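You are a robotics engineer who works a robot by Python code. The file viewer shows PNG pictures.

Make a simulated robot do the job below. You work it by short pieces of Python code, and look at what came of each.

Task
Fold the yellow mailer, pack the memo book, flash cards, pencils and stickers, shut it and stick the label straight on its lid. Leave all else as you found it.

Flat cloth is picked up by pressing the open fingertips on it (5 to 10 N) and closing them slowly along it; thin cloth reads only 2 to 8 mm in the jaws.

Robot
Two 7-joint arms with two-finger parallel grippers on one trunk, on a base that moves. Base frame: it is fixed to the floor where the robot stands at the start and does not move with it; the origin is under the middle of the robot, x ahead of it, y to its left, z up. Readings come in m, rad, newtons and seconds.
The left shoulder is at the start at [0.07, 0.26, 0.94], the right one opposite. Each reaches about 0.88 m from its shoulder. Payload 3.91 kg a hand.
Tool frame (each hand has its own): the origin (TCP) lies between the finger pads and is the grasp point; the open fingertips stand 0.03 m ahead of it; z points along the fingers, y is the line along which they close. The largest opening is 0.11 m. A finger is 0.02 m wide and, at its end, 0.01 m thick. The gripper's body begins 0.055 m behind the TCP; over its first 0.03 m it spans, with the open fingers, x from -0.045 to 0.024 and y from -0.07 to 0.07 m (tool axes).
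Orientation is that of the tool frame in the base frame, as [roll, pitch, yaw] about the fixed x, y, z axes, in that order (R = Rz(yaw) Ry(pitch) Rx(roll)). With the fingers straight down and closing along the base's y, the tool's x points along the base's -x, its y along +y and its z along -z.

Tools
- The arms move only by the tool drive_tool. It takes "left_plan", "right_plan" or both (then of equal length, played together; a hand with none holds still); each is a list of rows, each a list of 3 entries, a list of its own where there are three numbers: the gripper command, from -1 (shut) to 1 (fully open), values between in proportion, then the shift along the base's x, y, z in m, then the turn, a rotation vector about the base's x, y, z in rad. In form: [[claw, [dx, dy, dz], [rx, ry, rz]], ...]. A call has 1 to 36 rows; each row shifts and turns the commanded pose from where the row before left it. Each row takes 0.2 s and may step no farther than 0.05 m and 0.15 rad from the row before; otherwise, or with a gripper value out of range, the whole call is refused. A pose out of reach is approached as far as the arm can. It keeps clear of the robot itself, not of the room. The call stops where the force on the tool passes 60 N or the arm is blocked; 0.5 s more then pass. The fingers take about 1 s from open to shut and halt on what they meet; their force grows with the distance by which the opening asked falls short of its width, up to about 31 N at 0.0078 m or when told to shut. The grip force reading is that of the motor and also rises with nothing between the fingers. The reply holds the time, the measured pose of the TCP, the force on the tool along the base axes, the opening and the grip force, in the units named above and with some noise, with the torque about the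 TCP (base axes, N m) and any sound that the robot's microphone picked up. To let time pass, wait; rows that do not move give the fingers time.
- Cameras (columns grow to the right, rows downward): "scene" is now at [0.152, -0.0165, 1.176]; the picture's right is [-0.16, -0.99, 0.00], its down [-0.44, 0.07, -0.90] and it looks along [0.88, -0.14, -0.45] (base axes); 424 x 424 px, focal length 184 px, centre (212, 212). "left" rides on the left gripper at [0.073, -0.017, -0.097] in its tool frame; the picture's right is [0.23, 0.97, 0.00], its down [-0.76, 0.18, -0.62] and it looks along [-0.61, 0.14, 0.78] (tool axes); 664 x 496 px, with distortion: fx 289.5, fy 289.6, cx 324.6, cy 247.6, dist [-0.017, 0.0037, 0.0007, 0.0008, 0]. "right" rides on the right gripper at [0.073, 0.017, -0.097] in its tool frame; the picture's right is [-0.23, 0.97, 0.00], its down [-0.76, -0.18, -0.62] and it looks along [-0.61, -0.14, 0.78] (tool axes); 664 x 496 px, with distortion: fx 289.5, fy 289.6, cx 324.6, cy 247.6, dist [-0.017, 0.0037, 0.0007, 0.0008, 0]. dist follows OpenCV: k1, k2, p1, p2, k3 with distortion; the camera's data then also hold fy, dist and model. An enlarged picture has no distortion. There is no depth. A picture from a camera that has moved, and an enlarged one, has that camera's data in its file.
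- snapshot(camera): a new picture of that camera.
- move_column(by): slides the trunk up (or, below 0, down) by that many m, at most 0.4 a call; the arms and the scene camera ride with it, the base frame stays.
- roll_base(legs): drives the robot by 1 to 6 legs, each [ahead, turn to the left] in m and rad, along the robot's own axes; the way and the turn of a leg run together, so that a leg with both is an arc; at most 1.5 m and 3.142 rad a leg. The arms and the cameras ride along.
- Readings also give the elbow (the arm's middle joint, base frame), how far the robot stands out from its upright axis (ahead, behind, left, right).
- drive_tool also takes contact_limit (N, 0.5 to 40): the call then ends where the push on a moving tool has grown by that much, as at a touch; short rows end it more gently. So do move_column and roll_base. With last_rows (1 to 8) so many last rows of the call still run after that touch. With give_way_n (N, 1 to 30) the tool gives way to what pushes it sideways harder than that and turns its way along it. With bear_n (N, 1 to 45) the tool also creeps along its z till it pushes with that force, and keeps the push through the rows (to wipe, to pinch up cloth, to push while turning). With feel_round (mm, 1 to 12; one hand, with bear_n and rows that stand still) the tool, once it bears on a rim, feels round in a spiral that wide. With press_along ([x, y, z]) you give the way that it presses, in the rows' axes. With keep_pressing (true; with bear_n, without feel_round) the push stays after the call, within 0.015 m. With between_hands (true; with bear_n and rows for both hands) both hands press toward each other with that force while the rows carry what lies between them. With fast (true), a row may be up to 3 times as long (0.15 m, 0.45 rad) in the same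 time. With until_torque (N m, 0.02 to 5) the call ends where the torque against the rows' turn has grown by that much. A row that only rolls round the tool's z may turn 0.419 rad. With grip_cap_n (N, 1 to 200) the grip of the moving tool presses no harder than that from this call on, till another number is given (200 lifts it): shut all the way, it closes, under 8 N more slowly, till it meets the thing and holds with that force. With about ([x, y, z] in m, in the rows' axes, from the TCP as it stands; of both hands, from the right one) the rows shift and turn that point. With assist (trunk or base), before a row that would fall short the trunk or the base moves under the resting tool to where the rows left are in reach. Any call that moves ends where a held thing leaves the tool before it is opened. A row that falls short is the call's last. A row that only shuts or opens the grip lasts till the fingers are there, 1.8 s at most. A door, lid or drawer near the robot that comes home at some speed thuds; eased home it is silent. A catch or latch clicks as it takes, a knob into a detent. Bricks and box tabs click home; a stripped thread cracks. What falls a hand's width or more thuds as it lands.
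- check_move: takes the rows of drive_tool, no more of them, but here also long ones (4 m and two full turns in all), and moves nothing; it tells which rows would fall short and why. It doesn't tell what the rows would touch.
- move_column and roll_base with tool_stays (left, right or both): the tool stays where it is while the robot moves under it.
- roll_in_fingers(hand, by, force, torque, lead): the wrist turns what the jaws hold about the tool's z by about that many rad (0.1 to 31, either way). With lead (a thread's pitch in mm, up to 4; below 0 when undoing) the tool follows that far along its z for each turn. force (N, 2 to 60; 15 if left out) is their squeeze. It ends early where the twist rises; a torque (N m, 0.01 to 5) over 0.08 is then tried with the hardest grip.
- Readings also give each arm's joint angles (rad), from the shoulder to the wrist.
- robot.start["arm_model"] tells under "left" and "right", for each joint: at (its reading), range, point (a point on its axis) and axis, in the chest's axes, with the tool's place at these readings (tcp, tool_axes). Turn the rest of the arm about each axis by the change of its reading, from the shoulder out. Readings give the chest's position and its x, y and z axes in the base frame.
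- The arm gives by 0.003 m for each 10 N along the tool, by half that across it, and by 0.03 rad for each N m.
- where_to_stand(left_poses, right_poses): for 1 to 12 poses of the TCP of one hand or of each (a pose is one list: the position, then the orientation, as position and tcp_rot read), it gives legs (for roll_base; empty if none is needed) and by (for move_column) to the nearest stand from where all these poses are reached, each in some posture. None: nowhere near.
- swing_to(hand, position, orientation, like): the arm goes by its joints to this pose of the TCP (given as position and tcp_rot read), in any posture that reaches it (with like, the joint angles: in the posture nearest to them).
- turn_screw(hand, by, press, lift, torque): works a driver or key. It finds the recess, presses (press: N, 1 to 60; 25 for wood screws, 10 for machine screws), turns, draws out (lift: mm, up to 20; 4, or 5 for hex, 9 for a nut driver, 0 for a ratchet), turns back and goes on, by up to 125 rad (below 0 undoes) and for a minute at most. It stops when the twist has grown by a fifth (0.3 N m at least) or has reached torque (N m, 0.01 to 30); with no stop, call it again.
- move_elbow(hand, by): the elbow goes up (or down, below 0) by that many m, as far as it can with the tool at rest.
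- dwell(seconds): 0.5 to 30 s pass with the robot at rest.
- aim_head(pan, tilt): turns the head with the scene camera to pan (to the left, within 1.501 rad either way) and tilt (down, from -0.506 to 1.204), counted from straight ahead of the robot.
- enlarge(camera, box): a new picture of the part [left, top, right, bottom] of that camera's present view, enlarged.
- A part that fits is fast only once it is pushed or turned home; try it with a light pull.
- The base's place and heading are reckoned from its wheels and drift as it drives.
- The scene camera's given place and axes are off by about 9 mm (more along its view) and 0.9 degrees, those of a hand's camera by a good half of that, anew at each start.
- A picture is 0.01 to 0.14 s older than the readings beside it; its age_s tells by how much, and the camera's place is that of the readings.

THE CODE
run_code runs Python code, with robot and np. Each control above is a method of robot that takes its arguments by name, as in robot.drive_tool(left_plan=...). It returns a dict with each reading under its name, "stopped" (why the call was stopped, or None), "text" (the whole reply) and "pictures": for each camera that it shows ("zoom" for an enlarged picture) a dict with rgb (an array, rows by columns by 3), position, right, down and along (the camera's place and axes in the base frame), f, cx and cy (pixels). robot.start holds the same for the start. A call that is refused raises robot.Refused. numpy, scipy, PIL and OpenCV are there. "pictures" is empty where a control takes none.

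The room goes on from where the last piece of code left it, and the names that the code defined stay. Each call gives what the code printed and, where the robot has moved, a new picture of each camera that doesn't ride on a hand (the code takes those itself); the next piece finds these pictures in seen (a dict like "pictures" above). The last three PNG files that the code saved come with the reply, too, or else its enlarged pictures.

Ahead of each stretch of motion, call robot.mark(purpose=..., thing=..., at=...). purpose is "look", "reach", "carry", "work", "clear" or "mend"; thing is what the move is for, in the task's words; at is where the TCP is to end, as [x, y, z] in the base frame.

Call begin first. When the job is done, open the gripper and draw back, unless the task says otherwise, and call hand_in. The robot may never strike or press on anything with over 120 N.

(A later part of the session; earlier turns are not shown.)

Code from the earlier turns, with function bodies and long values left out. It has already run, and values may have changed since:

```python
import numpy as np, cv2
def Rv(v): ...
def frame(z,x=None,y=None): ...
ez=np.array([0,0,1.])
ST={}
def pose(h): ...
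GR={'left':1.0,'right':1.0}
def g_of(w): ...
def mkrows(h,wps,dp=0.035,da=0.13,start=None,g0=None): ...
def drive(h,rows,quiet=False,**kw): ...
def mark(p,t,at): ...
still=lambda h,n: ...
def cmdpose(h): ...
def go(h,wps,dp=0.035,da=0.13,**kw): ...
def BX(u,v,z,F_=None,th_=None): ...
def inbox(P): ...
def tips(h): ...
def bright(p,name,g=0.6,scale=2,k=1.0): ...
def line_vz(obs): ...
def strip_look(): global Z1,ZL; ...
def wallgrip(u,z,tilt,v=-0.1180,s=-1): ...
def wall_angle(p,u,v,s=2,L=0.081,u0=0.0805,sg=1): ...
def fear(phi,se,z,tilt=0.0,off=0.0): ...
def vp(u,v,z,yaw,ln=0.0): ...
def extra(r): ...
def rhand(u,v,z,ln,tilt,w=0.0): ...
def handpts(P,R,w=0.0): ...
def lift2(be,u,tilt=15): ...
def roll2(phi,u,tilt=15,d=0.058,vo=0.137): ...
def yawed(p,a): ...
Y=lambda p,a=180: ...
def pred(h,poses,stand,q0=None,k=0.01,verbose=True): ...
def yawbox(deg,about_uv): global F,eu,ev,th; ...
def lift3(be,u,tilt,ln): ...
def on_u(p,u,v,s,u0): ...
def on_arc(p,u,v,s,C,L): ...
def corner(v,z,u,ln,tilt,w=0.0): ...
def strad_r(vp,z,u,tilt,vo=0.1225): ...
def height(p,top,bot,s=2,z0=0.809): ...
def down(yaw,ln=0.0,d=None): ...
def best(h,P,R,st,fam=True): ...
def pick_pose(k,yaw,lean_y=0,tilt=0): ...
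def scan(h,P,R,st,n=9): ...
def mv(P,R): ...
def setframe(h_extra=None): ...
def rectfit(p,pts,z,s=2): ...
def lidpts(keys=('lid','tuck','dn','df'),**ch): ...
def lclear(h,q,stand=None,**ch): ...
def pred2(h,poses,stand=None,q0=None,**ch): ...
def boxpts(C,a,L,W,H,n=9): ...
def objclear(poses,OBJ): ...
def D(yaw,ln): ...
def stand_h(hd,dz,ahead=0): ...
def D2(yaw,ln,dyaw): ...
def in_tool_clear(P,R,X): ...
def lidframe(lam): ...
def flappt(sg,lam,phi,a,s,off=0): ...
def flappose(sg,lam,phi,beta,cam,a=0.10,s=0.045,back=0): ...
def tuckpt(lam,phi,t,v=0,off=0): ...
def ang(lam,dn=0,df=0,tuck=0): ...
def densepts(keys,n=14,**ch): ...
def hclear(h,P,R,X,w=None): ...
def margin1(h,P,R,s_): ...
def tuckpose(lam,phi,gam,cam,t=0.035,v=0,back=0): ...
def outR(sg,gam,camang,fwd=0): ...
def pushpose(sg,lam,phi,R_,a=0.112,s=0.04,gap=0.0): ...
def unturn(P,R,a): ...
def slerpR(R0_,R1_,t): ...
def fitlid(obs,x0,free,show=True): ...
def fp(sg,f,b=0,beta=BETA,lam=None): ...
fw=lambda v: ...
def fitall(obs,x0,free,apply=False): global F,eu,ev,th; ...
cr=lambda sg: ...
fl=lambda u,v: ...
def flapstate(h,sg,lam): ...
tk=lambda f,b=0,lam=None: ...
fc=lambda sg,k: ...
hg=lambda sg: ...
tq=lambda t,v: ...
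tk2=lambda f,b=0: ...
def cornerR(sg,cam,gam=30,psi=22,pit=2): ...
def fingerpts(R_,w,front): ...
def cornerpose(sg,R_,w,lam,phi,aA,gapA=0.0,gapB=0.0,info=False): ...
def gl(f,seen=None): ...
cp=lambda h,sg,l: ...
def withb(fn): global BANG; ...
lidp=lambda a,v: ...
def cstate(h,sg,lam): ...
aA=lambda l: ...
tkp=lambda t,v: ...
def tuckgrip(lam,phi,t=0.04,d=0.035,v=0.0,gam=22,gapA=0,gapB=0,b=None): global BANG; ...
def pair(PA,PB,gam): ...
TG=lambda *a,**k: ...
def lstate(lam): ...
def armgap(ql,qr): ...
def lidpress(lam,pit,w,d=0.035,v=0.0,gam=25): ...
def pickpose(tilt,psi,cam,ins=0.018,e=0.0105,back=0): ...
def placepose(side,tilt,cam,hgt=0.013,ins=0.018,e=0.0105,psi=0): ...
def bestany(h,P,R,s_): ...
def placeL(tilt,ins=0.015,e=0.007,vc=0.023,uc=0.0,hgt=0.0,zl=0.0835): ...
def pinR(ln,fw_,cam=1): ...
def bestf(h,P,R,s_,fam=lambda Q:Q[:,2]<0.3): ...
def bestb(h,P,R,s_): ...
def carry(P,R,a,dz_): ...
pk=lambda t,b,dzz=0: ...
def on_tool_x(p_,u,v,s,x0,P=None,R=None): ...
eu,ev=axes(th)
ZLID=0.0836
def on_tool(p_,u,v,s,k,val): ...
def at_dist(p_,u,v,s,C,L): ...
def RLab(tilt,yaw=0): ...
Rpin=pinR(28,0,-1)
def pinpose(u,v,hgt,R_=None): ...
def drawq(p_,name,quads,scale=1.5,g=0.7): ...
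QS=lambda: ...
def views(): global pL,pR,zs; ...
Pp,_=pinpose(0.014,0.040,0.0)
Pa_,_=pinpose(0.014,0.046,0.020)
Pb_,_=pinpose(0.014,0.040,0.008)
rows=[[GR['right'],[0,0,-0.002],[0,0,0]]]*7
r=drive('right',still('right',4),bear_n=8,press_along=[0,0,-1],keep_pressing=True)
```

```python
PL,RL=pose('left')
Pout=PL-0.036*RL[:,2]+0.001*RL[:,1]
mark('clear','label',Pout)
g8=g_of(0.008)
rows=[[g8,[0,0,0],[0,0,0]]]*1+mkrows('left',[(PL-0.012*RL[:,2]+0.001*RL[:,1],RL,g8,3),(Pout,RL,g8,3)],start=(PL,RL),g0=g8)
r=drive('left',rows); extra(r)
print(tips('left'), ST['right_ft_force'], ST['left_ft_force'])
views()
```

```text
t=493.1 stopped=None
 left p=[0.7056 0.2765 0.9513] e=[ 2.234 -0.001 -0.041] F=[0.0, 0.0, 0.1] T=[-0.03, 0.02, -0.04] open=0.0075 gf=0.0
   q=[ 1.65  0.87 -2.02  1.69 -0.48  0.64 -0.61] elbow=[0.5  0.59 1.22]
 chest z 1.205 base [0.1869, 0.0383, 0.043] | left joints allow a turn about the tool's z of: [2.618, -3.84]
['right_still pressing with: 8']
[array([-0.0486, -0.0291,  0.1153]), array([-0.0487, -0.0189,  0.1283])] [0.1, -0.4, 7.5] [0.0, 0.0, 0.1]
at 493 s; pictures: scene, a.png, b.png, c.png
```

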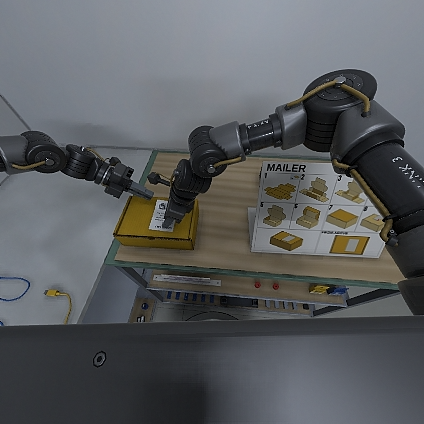

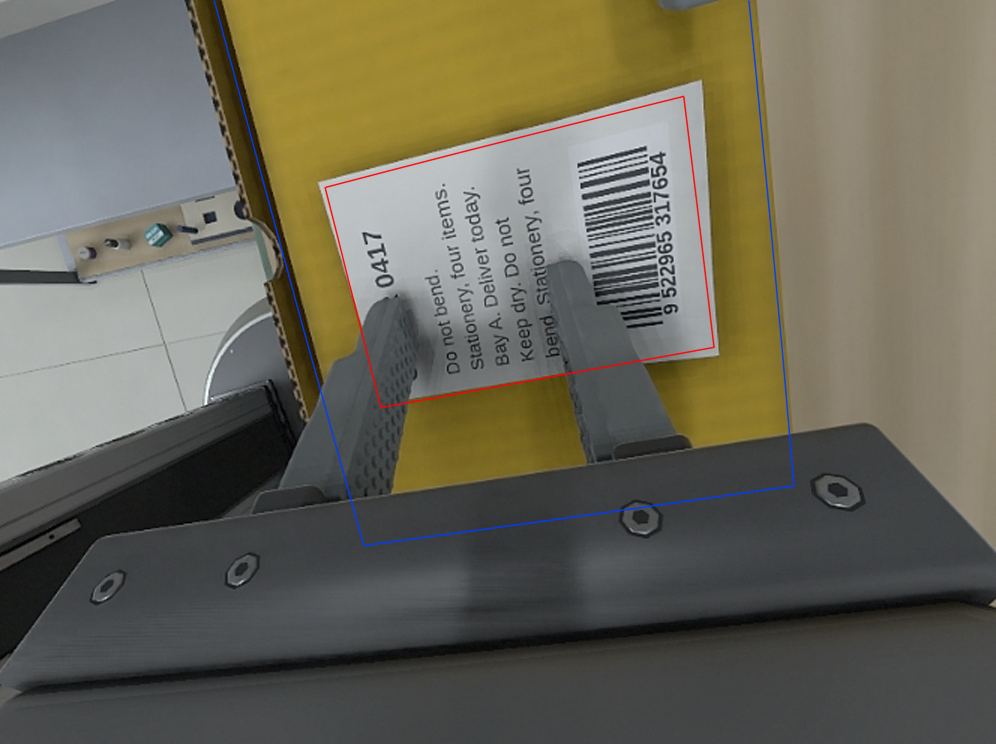

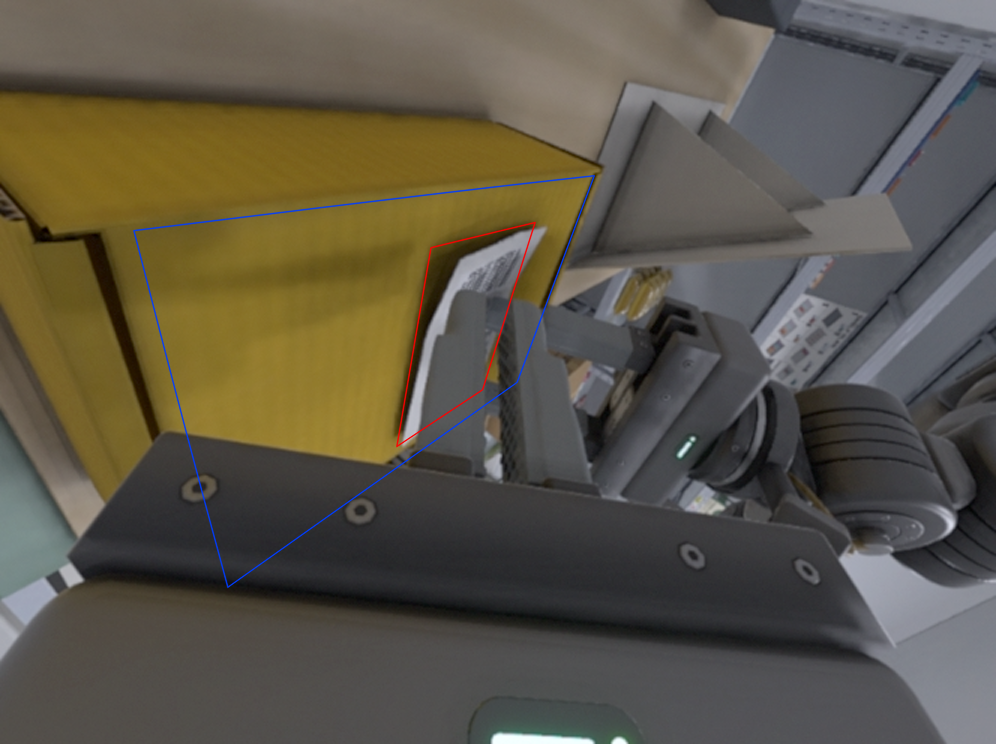

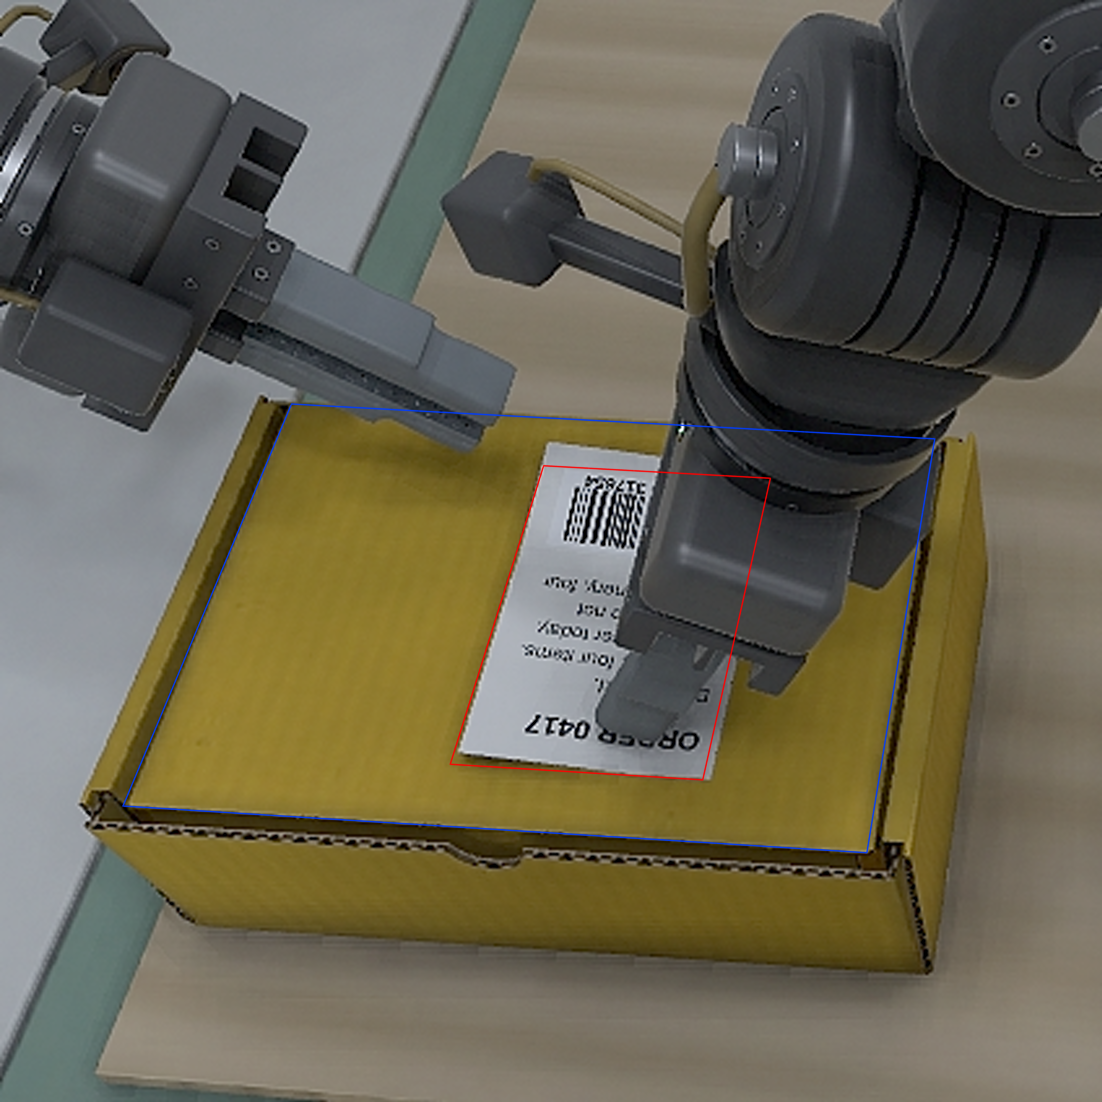

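```python
zl=robot.enlarge(camera='left',box=[240,120,400,320])['pictures']['zoom']
zr=robot.enlarge(camera='right',box=[190,30,500,290])['pictures']['zoom']
from PIL import Image
def sv(p,n,g=0.7,s=1.5):
    a=(255*(p['rgb']/255.)**g).astype(np.uint8); im=Image.fromarray(a); im=im.resize((int(im.width*s),int(im.height*s)),Image.LANCZOS); im.save(n); print(n,im.size)
sv(zl,'a.png'); sv(zr,'b.png')
```

```text
a.png (996, 747)
b.png (996, 747)
at 493 s; pictures: a.png, b.png
```

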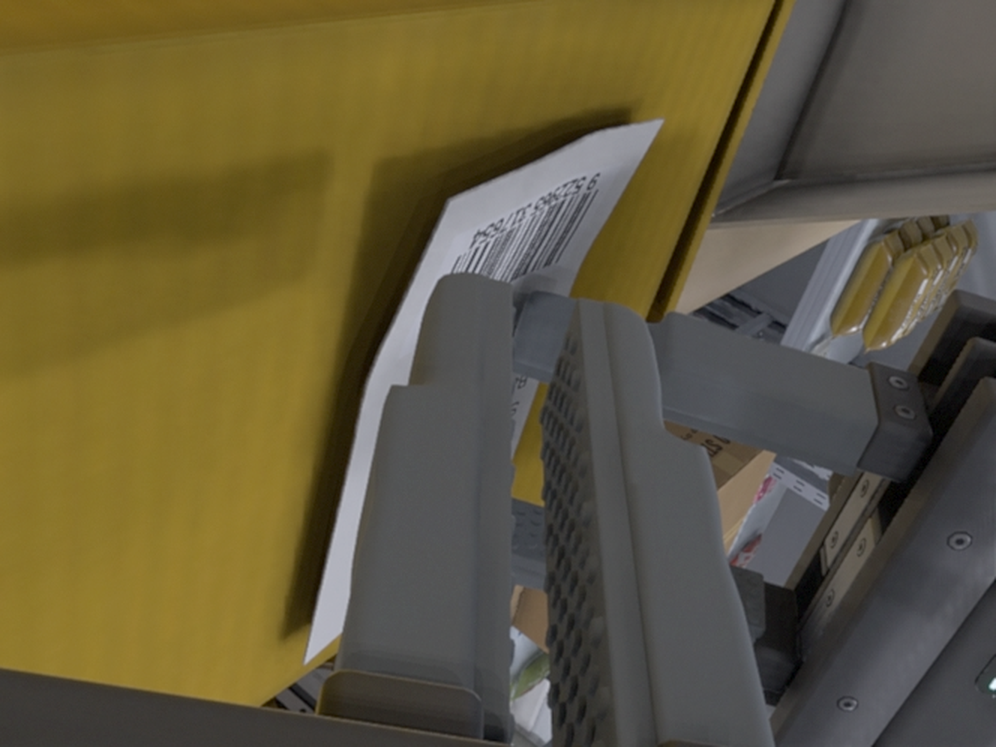

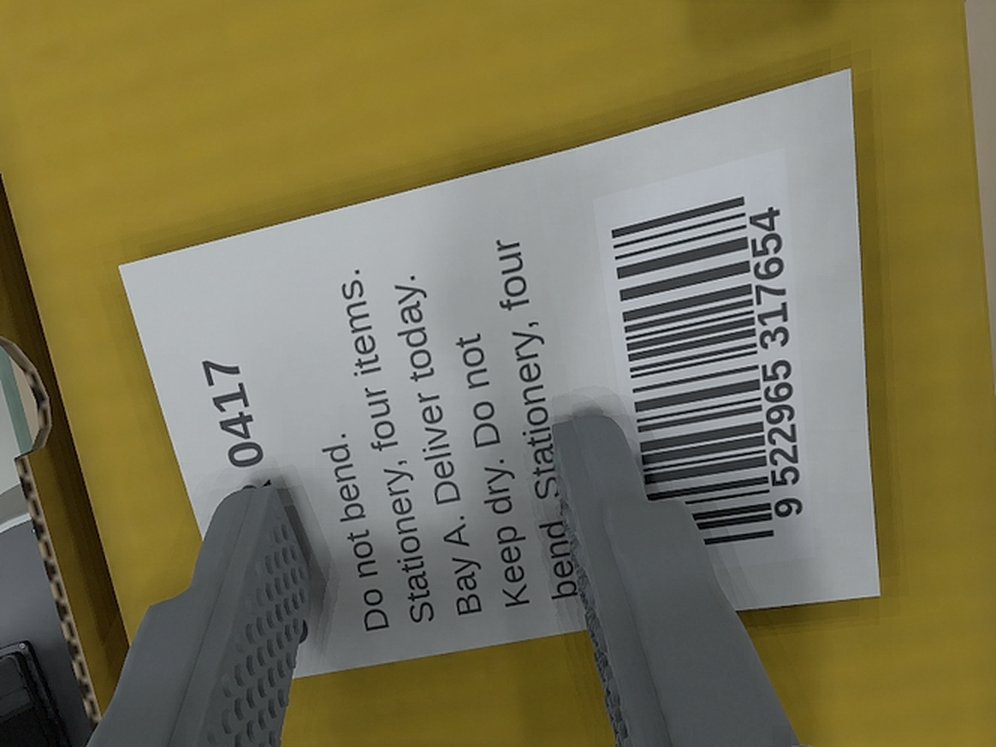

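```python
def lpose(u,v,h,R_): return BX(u,v,ZLID+h)-R_@[0,-0.008,0.029],R_
R43=RLab(43); print(R43.round(2))
A=lpose(-0.014,-0.001,0.012,R43); B=lpose(-0.014,-0.001,0.0,R43); C=lpose(-0.048,-0.010,0.0,R43)
qr=np.array(ST['right_joint angles'])
for ps in ([A],[A,B],[A,B,C]):
    ql=pred2('left',ps); print(armgap(ql,qr))
print(robot.check_move(left_plan=mkrows('left',[(*A,g_of(0.001)),B,C]))['text'])
# right hand, upright, fingers closing along the label's length
Rup=pinR(0,0); print(Rup.round(2))
def uppose(u,v,h,R_=None):
    R_=Rup if R_ is None else R_
    return BX(u,v,ZLID+h)-R_@[0,0,0.030],R_
q=pred2('right',[uppose(0,0.03,0.01),uppose(0,0.048,0.0),uppose(0,-0.009,0)])
```

```text
[[ 1.   -0.03 -0.03]
 [-0.04 -0.68 -0.73]
 [ 0.    0.73 -0.68]]
1 [ 1.64  0.87 -2.02  1.86 -0.51  0.44 -0.55] elbow [0.5  0.58 1.21] board (0.335, 21) lid (0.032, 19)
least: board (0.335, 21) lid (0.032, 19) err 0.000
(0.023, (np.int64(21), np.int64(23)))
1 [ 1.64  0.87 -2.02  1.86 -0.51  0.44 -0.55] elbow [0.5  0.58 1.21] board (0.335, 21) lid (0.032, 19)
2 [ 1.62  0.86 -2.02  1.84 -0.5   0.43 -0.57] elbow [0.5  0.58 1.2 ] board (0.336, 21) lid (0.02, 19)
least: board (0.335, 21) lid (0.02, 19) err 0.000
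(0.028, (np.int64(21), np.int64(23)))
1 [ 1.64  0.87 -2.02  1.86 -0.51  0.44 -0.55] elbow [0.5  0.58 1.21] board (0.335, 21) lid (0.032, 19)
2 [ 1.62  0.86 -2.02  1.84 -0.5   0.43 -0.57] elbow [0.5  0.58 1.2 ] board (0.336, 21) lid (0.02, 19)
3 [ 1.61  0.81 -2.01  1.7  -0.52  0.52 -0.61] elbow [0.52 0.57 1.2 ] board (0.345, 21) lid (0.02, 19)
least: board (0.335, 21) lid (0.02, 19) err 0.000
(0.046, (np.int64(21), np.int64(23)))
every row is in reach
[[-0.04 -1.    0.  ]
 [-1.    0.04  0.  ]
 [ 0.    0.   -1.  ]]
1 [ 1.45 -0.38 -2.55  0.16  1.45  1.99 -2.71] elbow [ 0.6  -0.05  1.14] board (0.028, 11) lid (0.123, 19)
2 [ 1.41 -0.38 -2.55  0.12  1.45  1.99 -2.74] elbow [ 0.6  -0.05  1.12] board (0.025, 11) lid (0.112, 19)
3 [ 1.44 -0.38 -2.55  0.17  1.45  1.96 -2.71] elbow [ 0.6  -0.05  1.13] board (0.028, 11) lid (0.117, 19)
least: board (0.025, 11) lid (0.069, 19) err 0.188
at 493 s; pictures: scene
```

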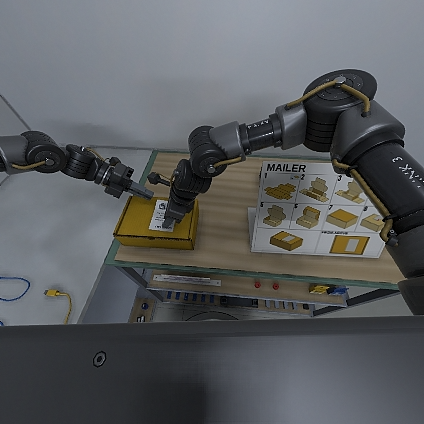

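```python
Rup=pinR(0,0,-1); print(Rup.round(2), np.round(pinR(28,0,-1)-Rpin,3).max())
q=pred2('right',[uppose(0,0.03,0.01),uppose(0,0.048,0.0),uppose(0,-0.009,0)])
print(robot.check_move(left_plan=mkrows('left',[(pose('left')[0]+[0,0.12,0.08],None)]*1+[(None,None,None,4)]),right_plan=(mkrows('right',[uppose(0,0.03,0.01),uppose(0,0.048,0.002),uppose(0,-0.009,0.002)])+still('right',9))[:9])['text'])
```

```text
[[ 0.04  1.    0.  ]
 [ 1.   -0.04  0.  ]
 [ 0.    0.   -1.  ]] 0.0
1 [ 1.56 -0.38 -1.56  1.03 -1.45 -0.01 -1.64] elbow [ 0.6  -0.03  1.2 ] board (0.075, 11) lid (0.093, 19)
2 [ 1.63 -0.35 -1.73  1.16 -1.43  0.12 -1.54] elbow [ 0.61 -0.05  1.22] board (0.078, 11) lid (0.082, 21)
3 [ 1.57 -0.38 -1.63  1.08 -1.45  0.02 -1.59] elbow [ 0.6  -0.03  1.2 ] board (0.075, 11) lid (0.082, 19)
least: board (0.073, 11) lid (0.07, 22) err 0.040
right hand would fall short: row 6, 7 (row 6: joint 2, 5 at its end (1 is at the shoulder); short by 0.009 m and 0.0 rad; no clear posture reaches the last pose from here; it does with the tool turned by [0.192, 0.175, 0.0] rad about the base axes; with assist the robot looks for a place from which the rows are in reach)
at 493 s; pictures: scene
```

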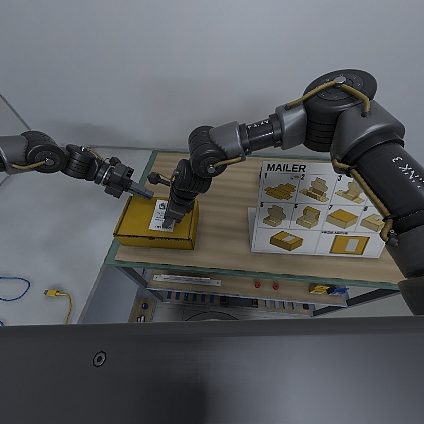

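```python
for cam in (1,-1):
    Ru=pinR(0,0,cam); print('cam',cam)
    q=pred2('left',[C,lpose(-0.04,-0.012,0.03,R43),uppose(0,0.01,0.015,Ru),uppose(0,0.048,0.0,Ru),uppose(0,-0.009,0,Ru)])
Ru=frame(-ez,x=-eu); print('noroll')
q=pred2('left',[C,lpose(-0.04,-0.012,0.03,R43),uppose(0,0.02,0.015,Ru),uppose(0.048,0.02,0.0,Ru),uppose(-0.048,0.02,0,Ru)])
print([j['range'] for j in robot.start['arm_model']['left']['joints']] if 'joints' in robot.start['arm_model']['left'] else robot.start['arm_model']['left'].keys())
```

```text
cam 1
1 [ 1.62  0.81 -2.03  1.7  -0.5   0.52 -0.6 ] elbow [0.52 0.57 1.21] board (0.345, 21) lid (0.02, 19)
2 [ 1.68  0.84 -2.    1.76 -0.55  0.53 -0.56] elbow [0.51 0.58 1.22] board (0.345, 21) lid (0.05, 19)
3 [ 1.98  0.31 -2.22  1.98 -0.95  0.16 -1.64] elbow [0.59 0.41 1.33] board (0.209, 23) lid (0.097, 19)
4 [ 1.93  0.22 -2.18  1.94 -0.96  0.15 -1.58] elbow [0.6  0.38 1.32] board (0.171, 23) lid (0.082, 19)
5 [ 1.94  0.36 -2.23  1.98 -0.96  0.13 -1.69] elbow [0.58 0.43 1.32] board (0.228, 23) lid (0.082, 19)
least: board (0.171, 23) lid (0.02, 19) err 0.000
cam -1
1 [ 1.62  0.81 -2.03  1.7  -0.5   0.52 -0.6 ] elbow [0.52 0.57 1.21] board (0.345, 21) lid (0.02, 19)
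2 [ 1.68  0.84 -2.    1.76 -0.55  0.53 -0.56] elbow [0.51 0.58 1.22] board (0.345, 21) lid (0.05, 19)
3 [ 1.83  0.39 -1.97  1.96 -1.21  0.11  1.46] elbow [0.59 0.43 1.29] board (0.251, 13) lid (0.097, 21)
4 [ 1.8   0.29 -1.97  1.92 -1.18  0.09  1.52] elbow [0.61 0.4  1.28] board (0.212, 13) lid (0.082, 21)
5 [ 1.82  0.43 -2.02  1.96 -1.17  0.08  1.42] elbow [0.59 0.45 1.28] board (0.267, 13) lid (0.082, 21)
least: board (0.212, 13) lid (0.02, 19) err 0.000
noroll
1 [ 1.62  0.81 -2.03  1.7  -0.5   0.52 -0.6 ] elbow [0.52 0.57 1.21] board (0.345, 21) lid (0.02, 19)
2 [ 1.68  0.84 -2.    1.76 -0.55  0.53 -0.56] elbow [0.51 0.58 1.22] board (0.345, 21) lid (0.05, 19)
3 [ 1.9   0.33 -2.08  1.96 -1.09  0.14 -0.07] elbow [0.59 0.41 1.31] board (0.227, 21) lid (0.097, 19)
4 [ 1.87  0.35 -2.08  2.14 -1.08  0.03  0.07] elbow [0.59 0.42 1.3 ] board (0.233, 21) lid (0.082, 20)
5 [ 1.85  0.29 -2.11  1.75 -1.08  0.19 -0.22] elbow [0.6  0.4  1.29] board (0.227, 21) lid (0.082, 19)
least: board (0.226, 21) lid (0.02, 19) err 0.000
dict_keys(['at', 'range', 'point', 'axis', 'slides', 'tcp', 'tool_axes'])
at 493 s; pictures: none, as the robot has not moved
```

```python
gs=g_of(0.001)
mark('work','label',C[0])
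A=lpose(-0.014,-0.001,0.008,R43)
r=go('left',[(A[0],A[1],gs,4)]); extra(r)
r=drive('left',[[gs,[0,0,-0.002],[0,0,0]]]*7,contact_limit=4); extra(r); print(tips('left'))
if r['stopped'] and 'force' in r['stopped']:
    d=(C[0]-B[0]); d[2]=0
    rows=still('left',1)+[[gs,list(map(float,d/5)),[0,0,0]]]*5+still('left',1)
    r=drive('left',rows,bear_n=4.5,press_along=[0,0,-1]); extra(r); print(tips('left'),ST['right_ft_force'])
views()
```

```text
t=494.7 stopped=None
 left p=[0.6692 0.2471 0.9279] e=[ 2.32   0.002 -0.038] F=[0.4, 0.4, 0.2] T=[-0.03, 0.02, 0.0] open=0.0000 gf=24.8
   q=[ 1.64  0.86 -2.02  1.85 -0.5   0.43 -0.56] elbow=[0.5  0.58 1.21]
 chest z 1.205 base [0.1869, 0.0383, 0.043] | left joints allow a turn about the tool's z of: [2.443, -3.665]
['right_still pressing with: 8']
t=496.4 stopped=stopped in row 6 (left hand): the force on the tool changed by as much as was asked; the commanded pose now lies on the row's line, as far along as the tool got
 left p=[0.6697 0.2472 0.9213] e=[ 2.32   0.    -0.038] F=[-0.3, -0.2, 0.5] T=[-0.01, -0.04, 0.01] open=0.0000 gf=24.7
   q=[ 1.62  0.86 -2.02  1.84 -0.49  0.43 -0.57] elbow=[0.5  0.58 1.2 ]
 chest z 1.205 base [0.1869, 0.0383, 0.043] | left joints allow a turn about the tool's z of: [2.443, -3.665] | stopped in row 6 (left hand): the force on the tool changed by as much as was asked; the commanded pose now lies on the row's line, as far along as the tool got
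['right_still pressing with: 8']
[array([-0.0141,  0.0021,  0.0866]), array([-0.0141,  0.0082,  0.0932])]
t=498.1 stopped=None
 left p=[0.7027 0.2541 0.9213] e=[ 2.316  0.003 -0.043] F=[-3.6, -0.2, 3.6] T=[-0.04, 0.06, -0.11] open=0.0000 gf=23.7
   q=[ 1.61  0.8  -2.02  1.7  -0.51  0.53 -0.6 ] elbow=[0.52 0.56 1.2 ]
 chest z 1.206 base [0.1869, 0.0383, 0.043] | left joints allow a turn about the tool's z of: [2.618, -3.84]
['right_still pressing with: 8']
[array([-0.0466, -0.0062,  0.0866]), array([-0.0466, -0.0001,  0.0933])] [1.8, 1.2, 7.9]
at 498 s; pictures: scene, a.png, b.png, c.png
```

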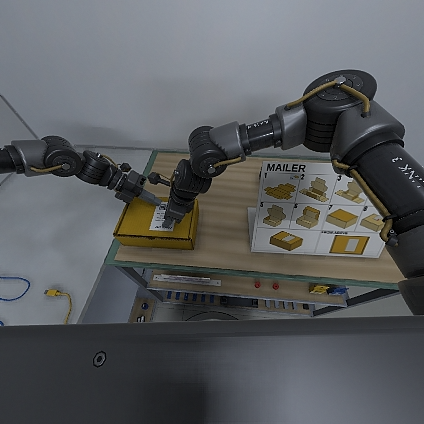

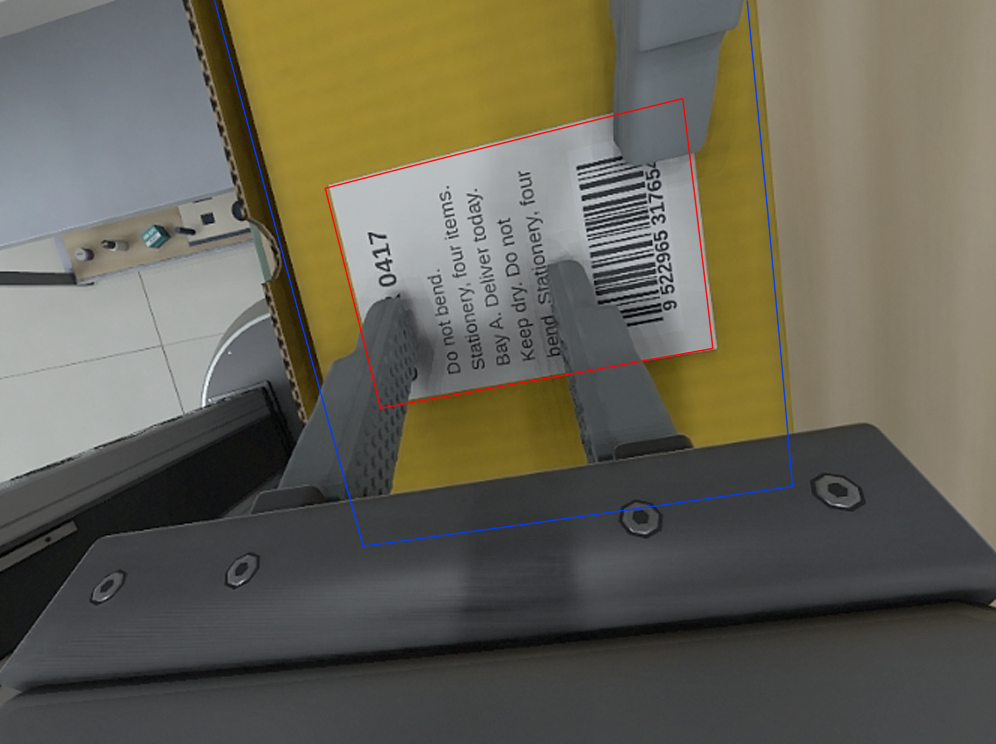

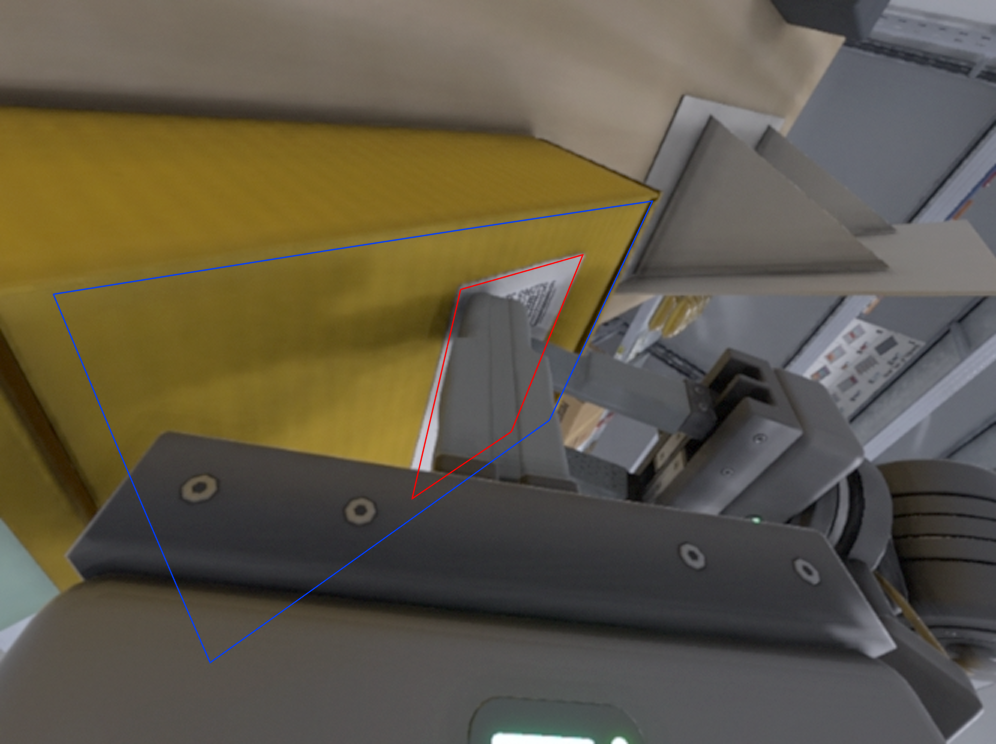

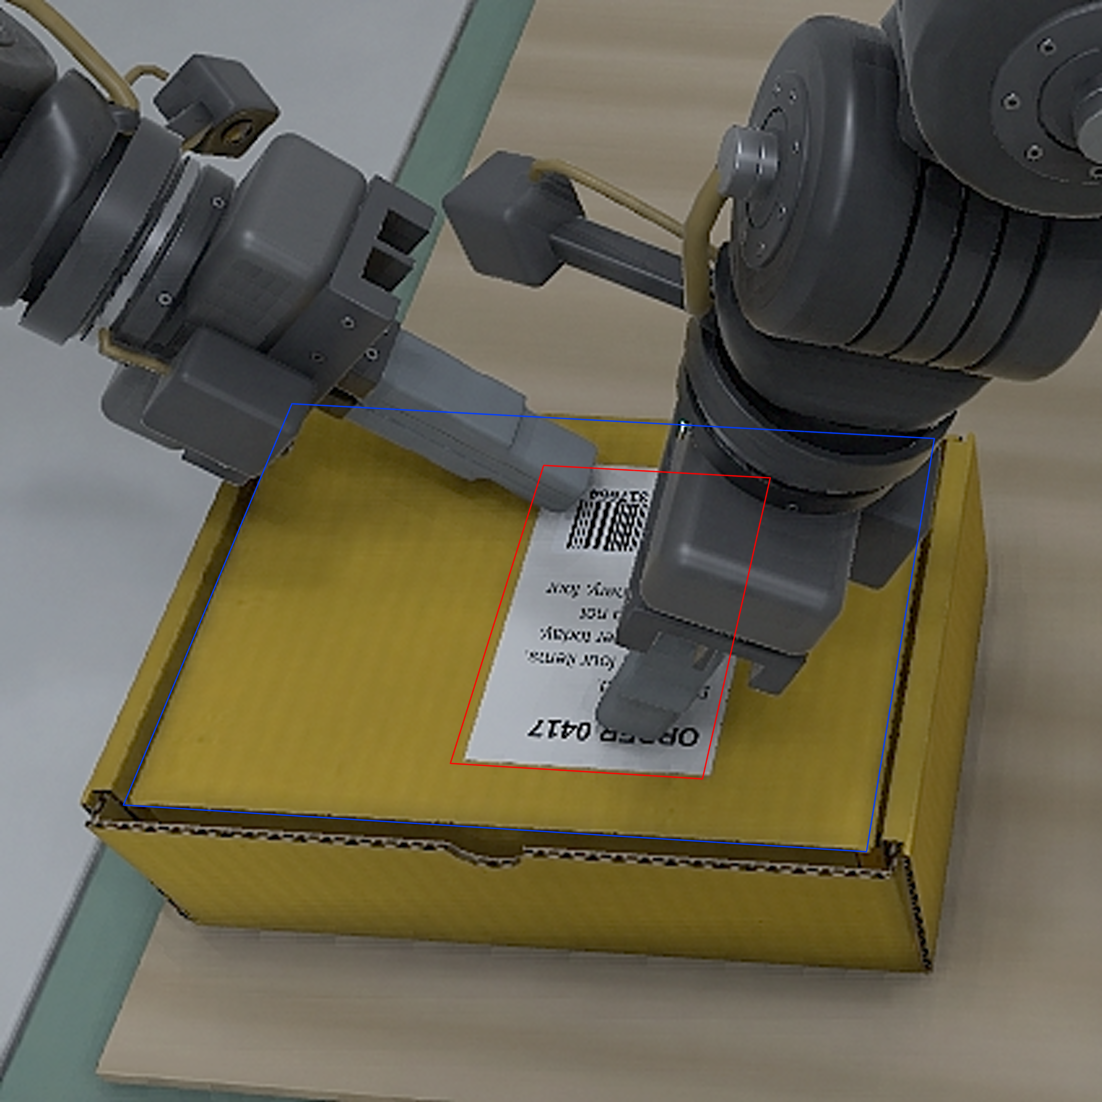

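```python
Ru=pinR(0,0,1)
LAN=[0.048,0.030,0.011,-0.008]
l1=lpose(-0.045,-0.010,0.012,R43); l2=uppose(-0.01,0.02,0.03,Ru); l3=uppose(0,LAN[0],0.006,Ru)
r1=pinpose(0.014,0.045,0.02); 
for cand in [(0.05,0.20,0.13),(0.08,0.20,0.15),(0.10,0.22,0.17)]:
    r2=pinpose(*cand); print(cand,r2[0].round(3))
    qr=pred2('right',[r1,r2]); ql=pred2('left',[l1,l2,l3]); print(armgap(ql,qr))
zr=robot.enlarge(camera='right',box=[190,30,500,290])['pictures']['zoom']; sv(zr,'b.png')
zl=robot.enlarge(camera='left',box=[250,140,420,330])['pictures']['zoom']; sv(zl,'a.png')
```

```text
(0.05, 0.2, 0.13) [0.596 0.027 1.054]
1 [ 1.72 -0.01 -1.88  1.71 -0.77 -0.02 -1.32] elbow [ 0.64 -0.17  1.25] board (0.086, 11) lid (0.088, 22)
2 [ 1.96  0.42 -1.77  2.23 -0.86  0.08 -1.17] elbow [ 0.6  -0.33  1.34] board (0.079, 21) lid (0.238, 20)
least: board (0.073, 11) lid (0.069, 22) err 0.000
1 [ 1.63  0.82 -2.    1.72 -0.53  0.53 -0.59] elbow [0.51 0.57 1.21] board (0.344, 21) lid (0.032, 19)
2 [ 2.01  0.28 -2.22  1.94 -0.95  0.22 -1.64] elbow [0.58 0.4  1.35] board (0.198, 23) lid (0.112, 19)
3 [ 1.94  0.22 -2.19  1.94 -0.95  0.16 -1.58] elbow [0.6  0.37 1.33] board (0.171, 23) lid (0.088, 19)
least: board (0.171, 23) lid (0.02, 19) err 0.000
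(0.058, (np.int64(15), np.int64(23)))
(0.08, 0.2, 0.15) [0.566 0.028 1.074]
1 [ 1.72 -0.01 -1.88  1.71 -0.77 -0.02 -1.32] elbow [ 0.64 -0.17  1.25] board (0.086, 11) lid (0.088, 22)
2 [ 2.01  0.41 -1.72  2.32 -0.87  0.08 -1.04] elbow [ 0.6  -0.33  1.35] board (0.108, 21) lid (0.255, 21)
least: board (0.073, 11) lid (0.069, 22) err 0.000
1 [ 1.63  0.82 -2.    1.72 -0.53  0.53 -0.59] elbow [0.51 0.57 1.21] board (0.344, 21) lid (0.032, 19)
2 [ 2.01  0.28 -2.22  1.94 -0.95  0.22 -1.64] elbow [0.58 0.4  1.35] board (0.198, 23) lid (0.112, 19)
3 [ 1.94  0.22 -2.19  1.94 -0.95  0.16 -1.58] elbow [0.6  0.37 1.33] board (0.171, 23) lid (0.088, 19)
least: board (0.171, 23) lid (0.02, 19) err 0.000
(0.061, (np.int64(15), np.int64(23)))
(0.1, 0.22, 0.17) [0.545 0.009 1.094]
1 [ 1.72 -0.01 -1.88  1.71 -0.77 -0.02 -1.32] elbow [ 0.64 -0.17  1.25] board (0.086, 11) lid (0.088, 22)
2 [ 2.07  0.46 -1.68  2.41 -0.88  0.12 -0.97] elbow [ 0.58 -0.34  1.37] board (0.124, 21) lid (0.282, 21)
least: board (0.073, 11) lid (0.069, 22) err 0.000
1 [ 1.63  0.82 -2.    1.72 -0.53  0.53 -0.59] elbow [0.51 0.57 1.21] board (0.344, 21) lid (0.032, 19)
2 [ 2.01  0.28 -2.22  1.94 -0.95  0.22 -1.64] elbow [0.58 0.4  1.35] board (0.198, 23) lid (0.112, 19)
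3 [ 1.94  0.22 -2.19  1.94 -0.95  0.16 -1.58] elbow [0.6  0.37 1.33] board (0.171, 23) lid (0.088, 19)
least: board (0.171, 23) lid (0.02, 19) err 0.000
(0.088, (np.int64(15), np.int64(23)))
b.png (996, 747)
a.png (996, 747)
at 498 s; pictures: b.png, a.png
```

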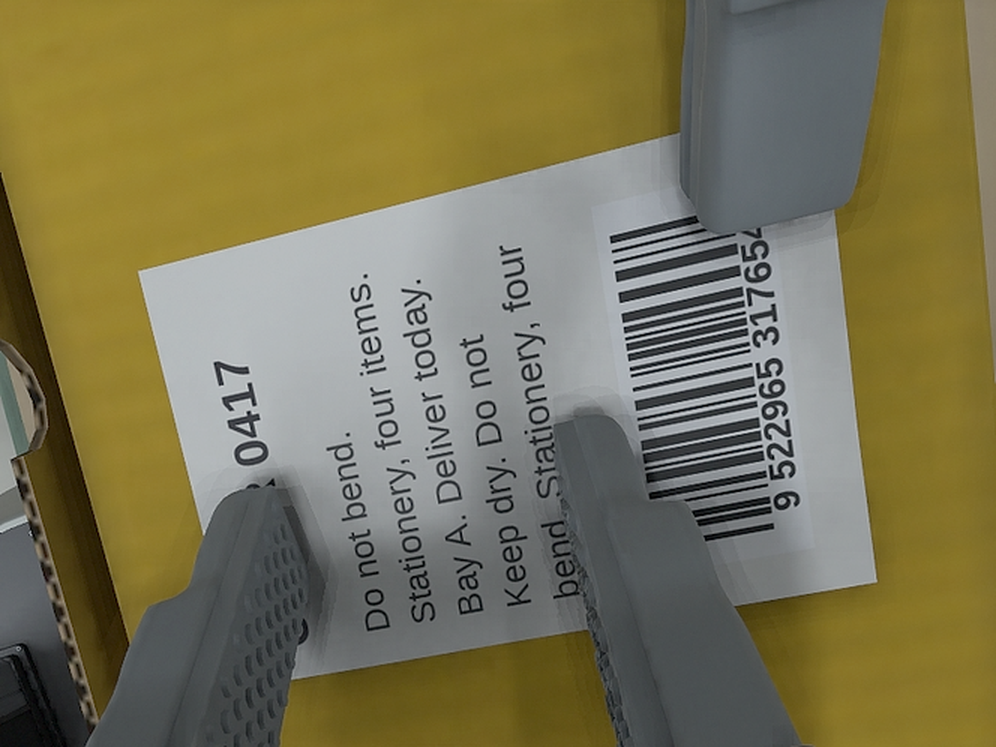

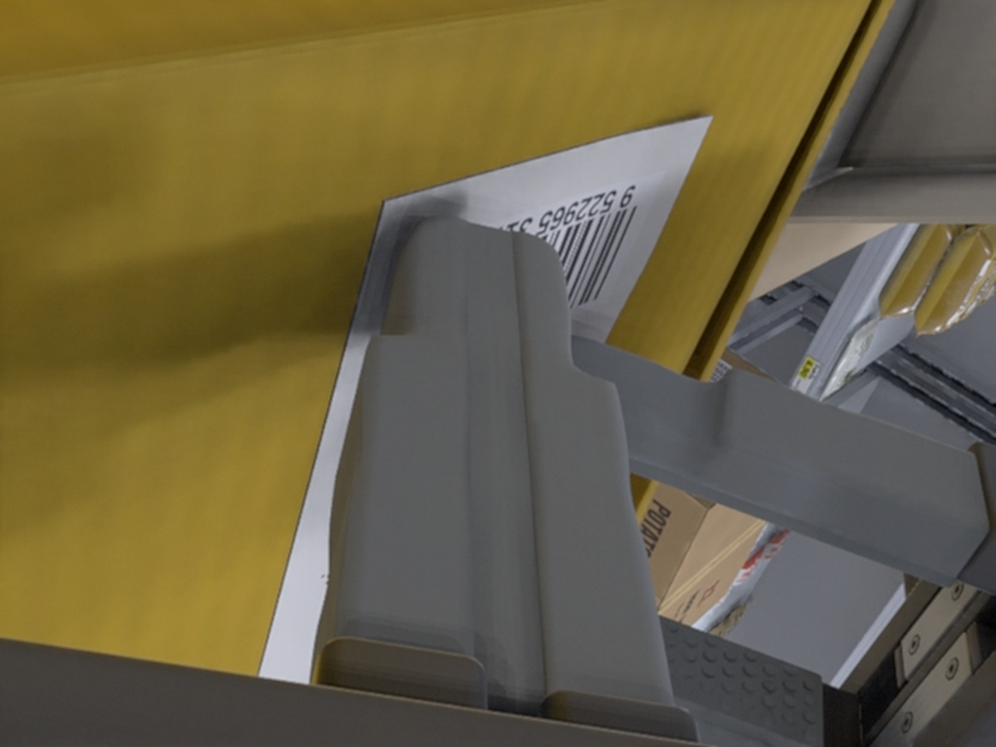

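```python
r2=pinpose(0.09,0.21,0.16)
mark('clear','label',r2[0])
r=go('right',[(r1[0],r1[1],None,1),(r2[0],r2[1],0.6)],dp=0.04); extra(r)
mark('reach','label',l3[0])
g2=g_of(0.003)
l2=uppose(-0.012,0.025,0.022,slerpR(R43,Ru,0.75)); 
rows=mkrows('left',[(l1[0],l1[1],None,1),(l2[0],l2[1],g2),(l3[0],l3[1],g2)],da=0.145,start=cmdpose('left'))
# lowest point of the fingertips on the way
P_,R_=cmdpose('left'); lo=[]
for w in rows:
    P_=P_+w[1]; R_=Rv(np.array(w[2]))@R_
    lo.append(min(inbox(P_+R_@[a,b,0.03])[2]-ZLID for a in(-.01,.01) for b in(-.011,.011)))
    lo[-1]=(round(lo[-1],4),round(min(inbox(P_+R_@[a,b,-0.055])[2]-ZLID for a in(-.045,.024) for b in(-.07,.07)),3))
print(lo); t=robot.check_move(left_plan=rows)['text']; print(t)
if 'every row' in t and min(x[0] for x in lo)>0.003:
    r=drive('left',rows); extra(r); print(tips('left'))
views()
```

```text
t=500.2 stopped=None
 right p=[0.5558 0.0191 1.0824] e=[-3.135 -0.485  1.521] F=[0.2, 0.5, -0.2] T=[0.0, -0.03, 0.01] open=0.0880 gf=0.0
   q=[ 2.04  0.43 -1.71  2.37 -0.87  0.09 -1.  ] elbow=[ 0.59 -0.33  1.37]
 chest z 1.206 base [0.1869, 0.0383, 0.043] | right joints allow a turn about the tool's z of: [4.014, -1.92]
[]
[(np.float64(0.0091), np.float64(0.024)), (np.float64(0.0094), np.float64(0.028)), (np.float64(0.0098), np.float64(0.033)), (np.float64(0.0105), np.float64(0.039)), (np.float64(0.0113), np.float64(0.046)), (np.float64(0.0123), np.float64(0.053)), (np.float64(0.0136), np.float64(0.061)), (np.float64(0.0151), np.float64(0.069)), (np.float64(0.0168), np.float64(0.078)), (np.float64(0.0187), np.float64(0.086)), (np.float64(0.0143), np.float64(0.088)), (np.float64(0.01), np.float64(0.09)), (np.float64(0.006), np.float64(0.091))]
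every row is in reach
t=503.3 stopped=None
 left p=[0.6529 0.1819 0.9301] e=[-3.139  0.001 -1.617] F=[0.3, -0.8, -0.4] T=[0.03, 0.0, -0.04] open=0.0019 gf=0.1
   q=[ 1.94  0.22 -2.19  1.94 -0.95  0.15 -1.57] elbow=[0.6  0.37 1.32]
 chest z 1.207 base [0.1869, 0.0383, 0.043] | left joints allow a turn about the tool's z of: [1.396, -4.538]
[]
[array([-0.0056,  0.0491,  0.0891]), array([0.0053, 0.0491, 0.0891])]
at 503 s; pictures: scene, a.png, b.png, c.png
```

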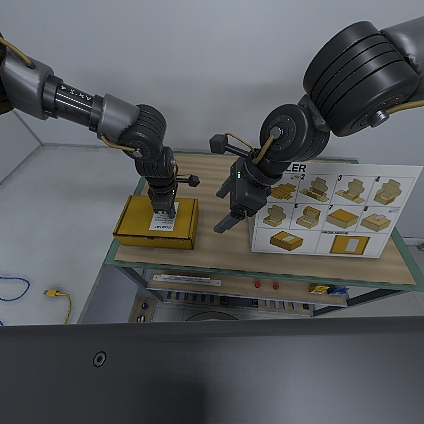

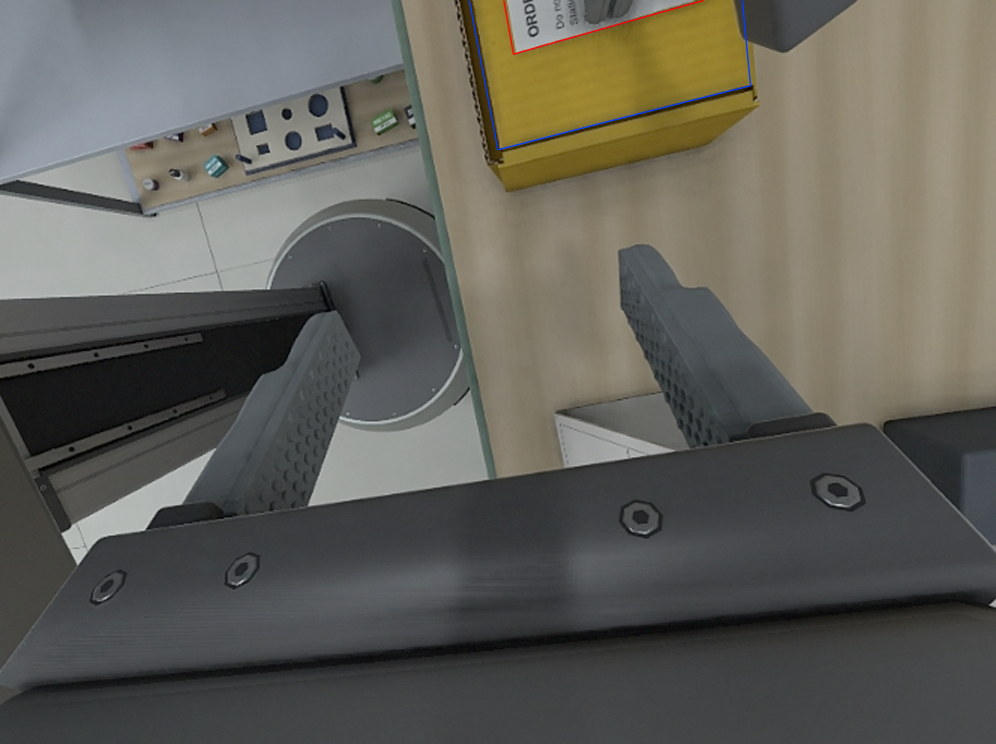

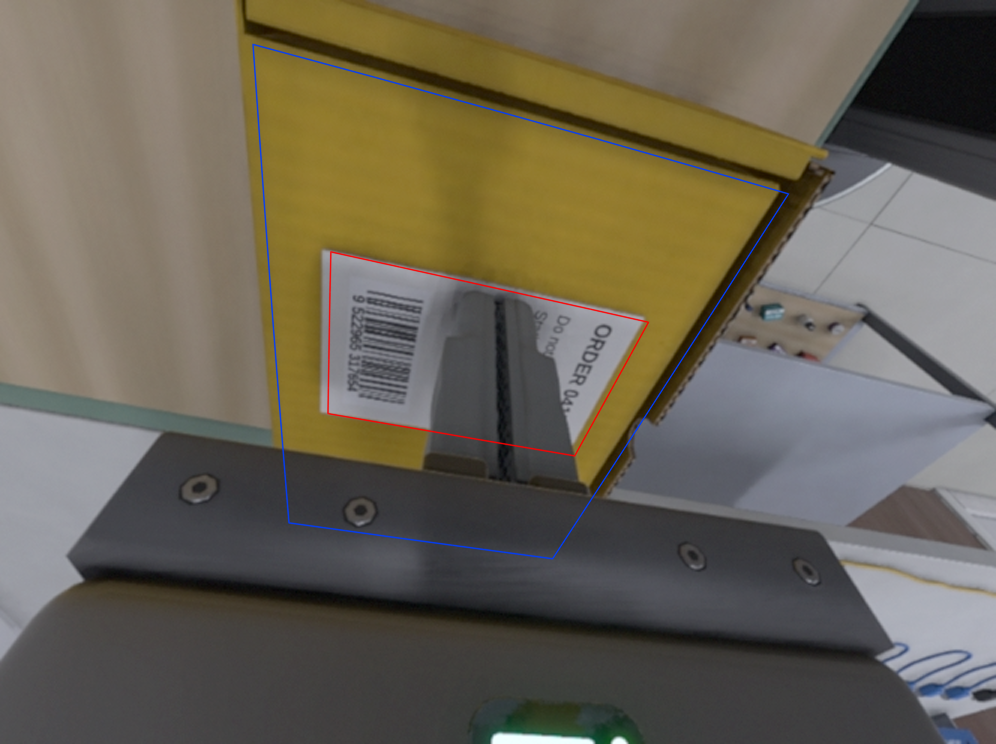

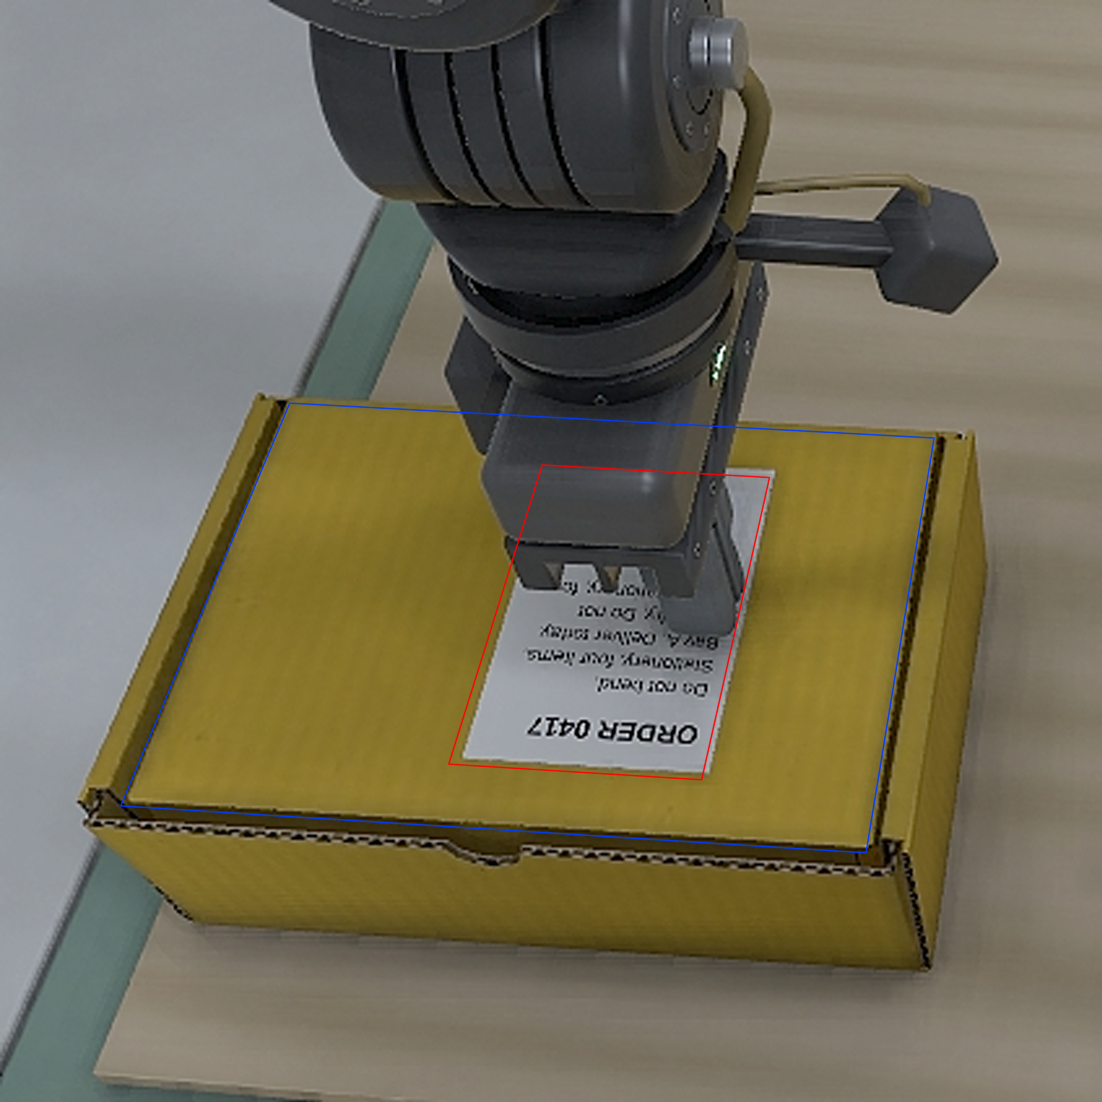

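```python
mark('work','label',uppose(0,LAN[0],0,Ru)[0])
Z=[0,0,0]
rows=[[g2,Z,Z]]*5+[[g_of(0.016),Z,Z],[g_of(0.03),Z,Z]]
r=drive('left',rows,bear_n=10,press_along=[0,0,-1]); extra(r); print(tips('left'))
views()
```

```text
t=505.2 stopped=None
 left p=[0.6525 0.1828 0.9235] e=[-3.131  0.001 -1.611] F=[-2.8, -0.3, 9.0] T=[0.02, -0.11, 0.04] open=0.0297 gf=0.0
   q=[ 1.92  0.21 -2.19  1.94 -0.95  0.13 -1.57] elbow=[0.6  0.37 1.32]
 chest z 1.206 base [0.1869, 0.0383, 0.043] | left joints allow a turn about the tool's z of: [1.396, -4.538]
[]
[array([-0.0193,  0.0482,  0.0827]), array([0.0194, 0.0483, 0.0823])]
at 505 s; pictures: scene, a.png, b.png, c.png
```

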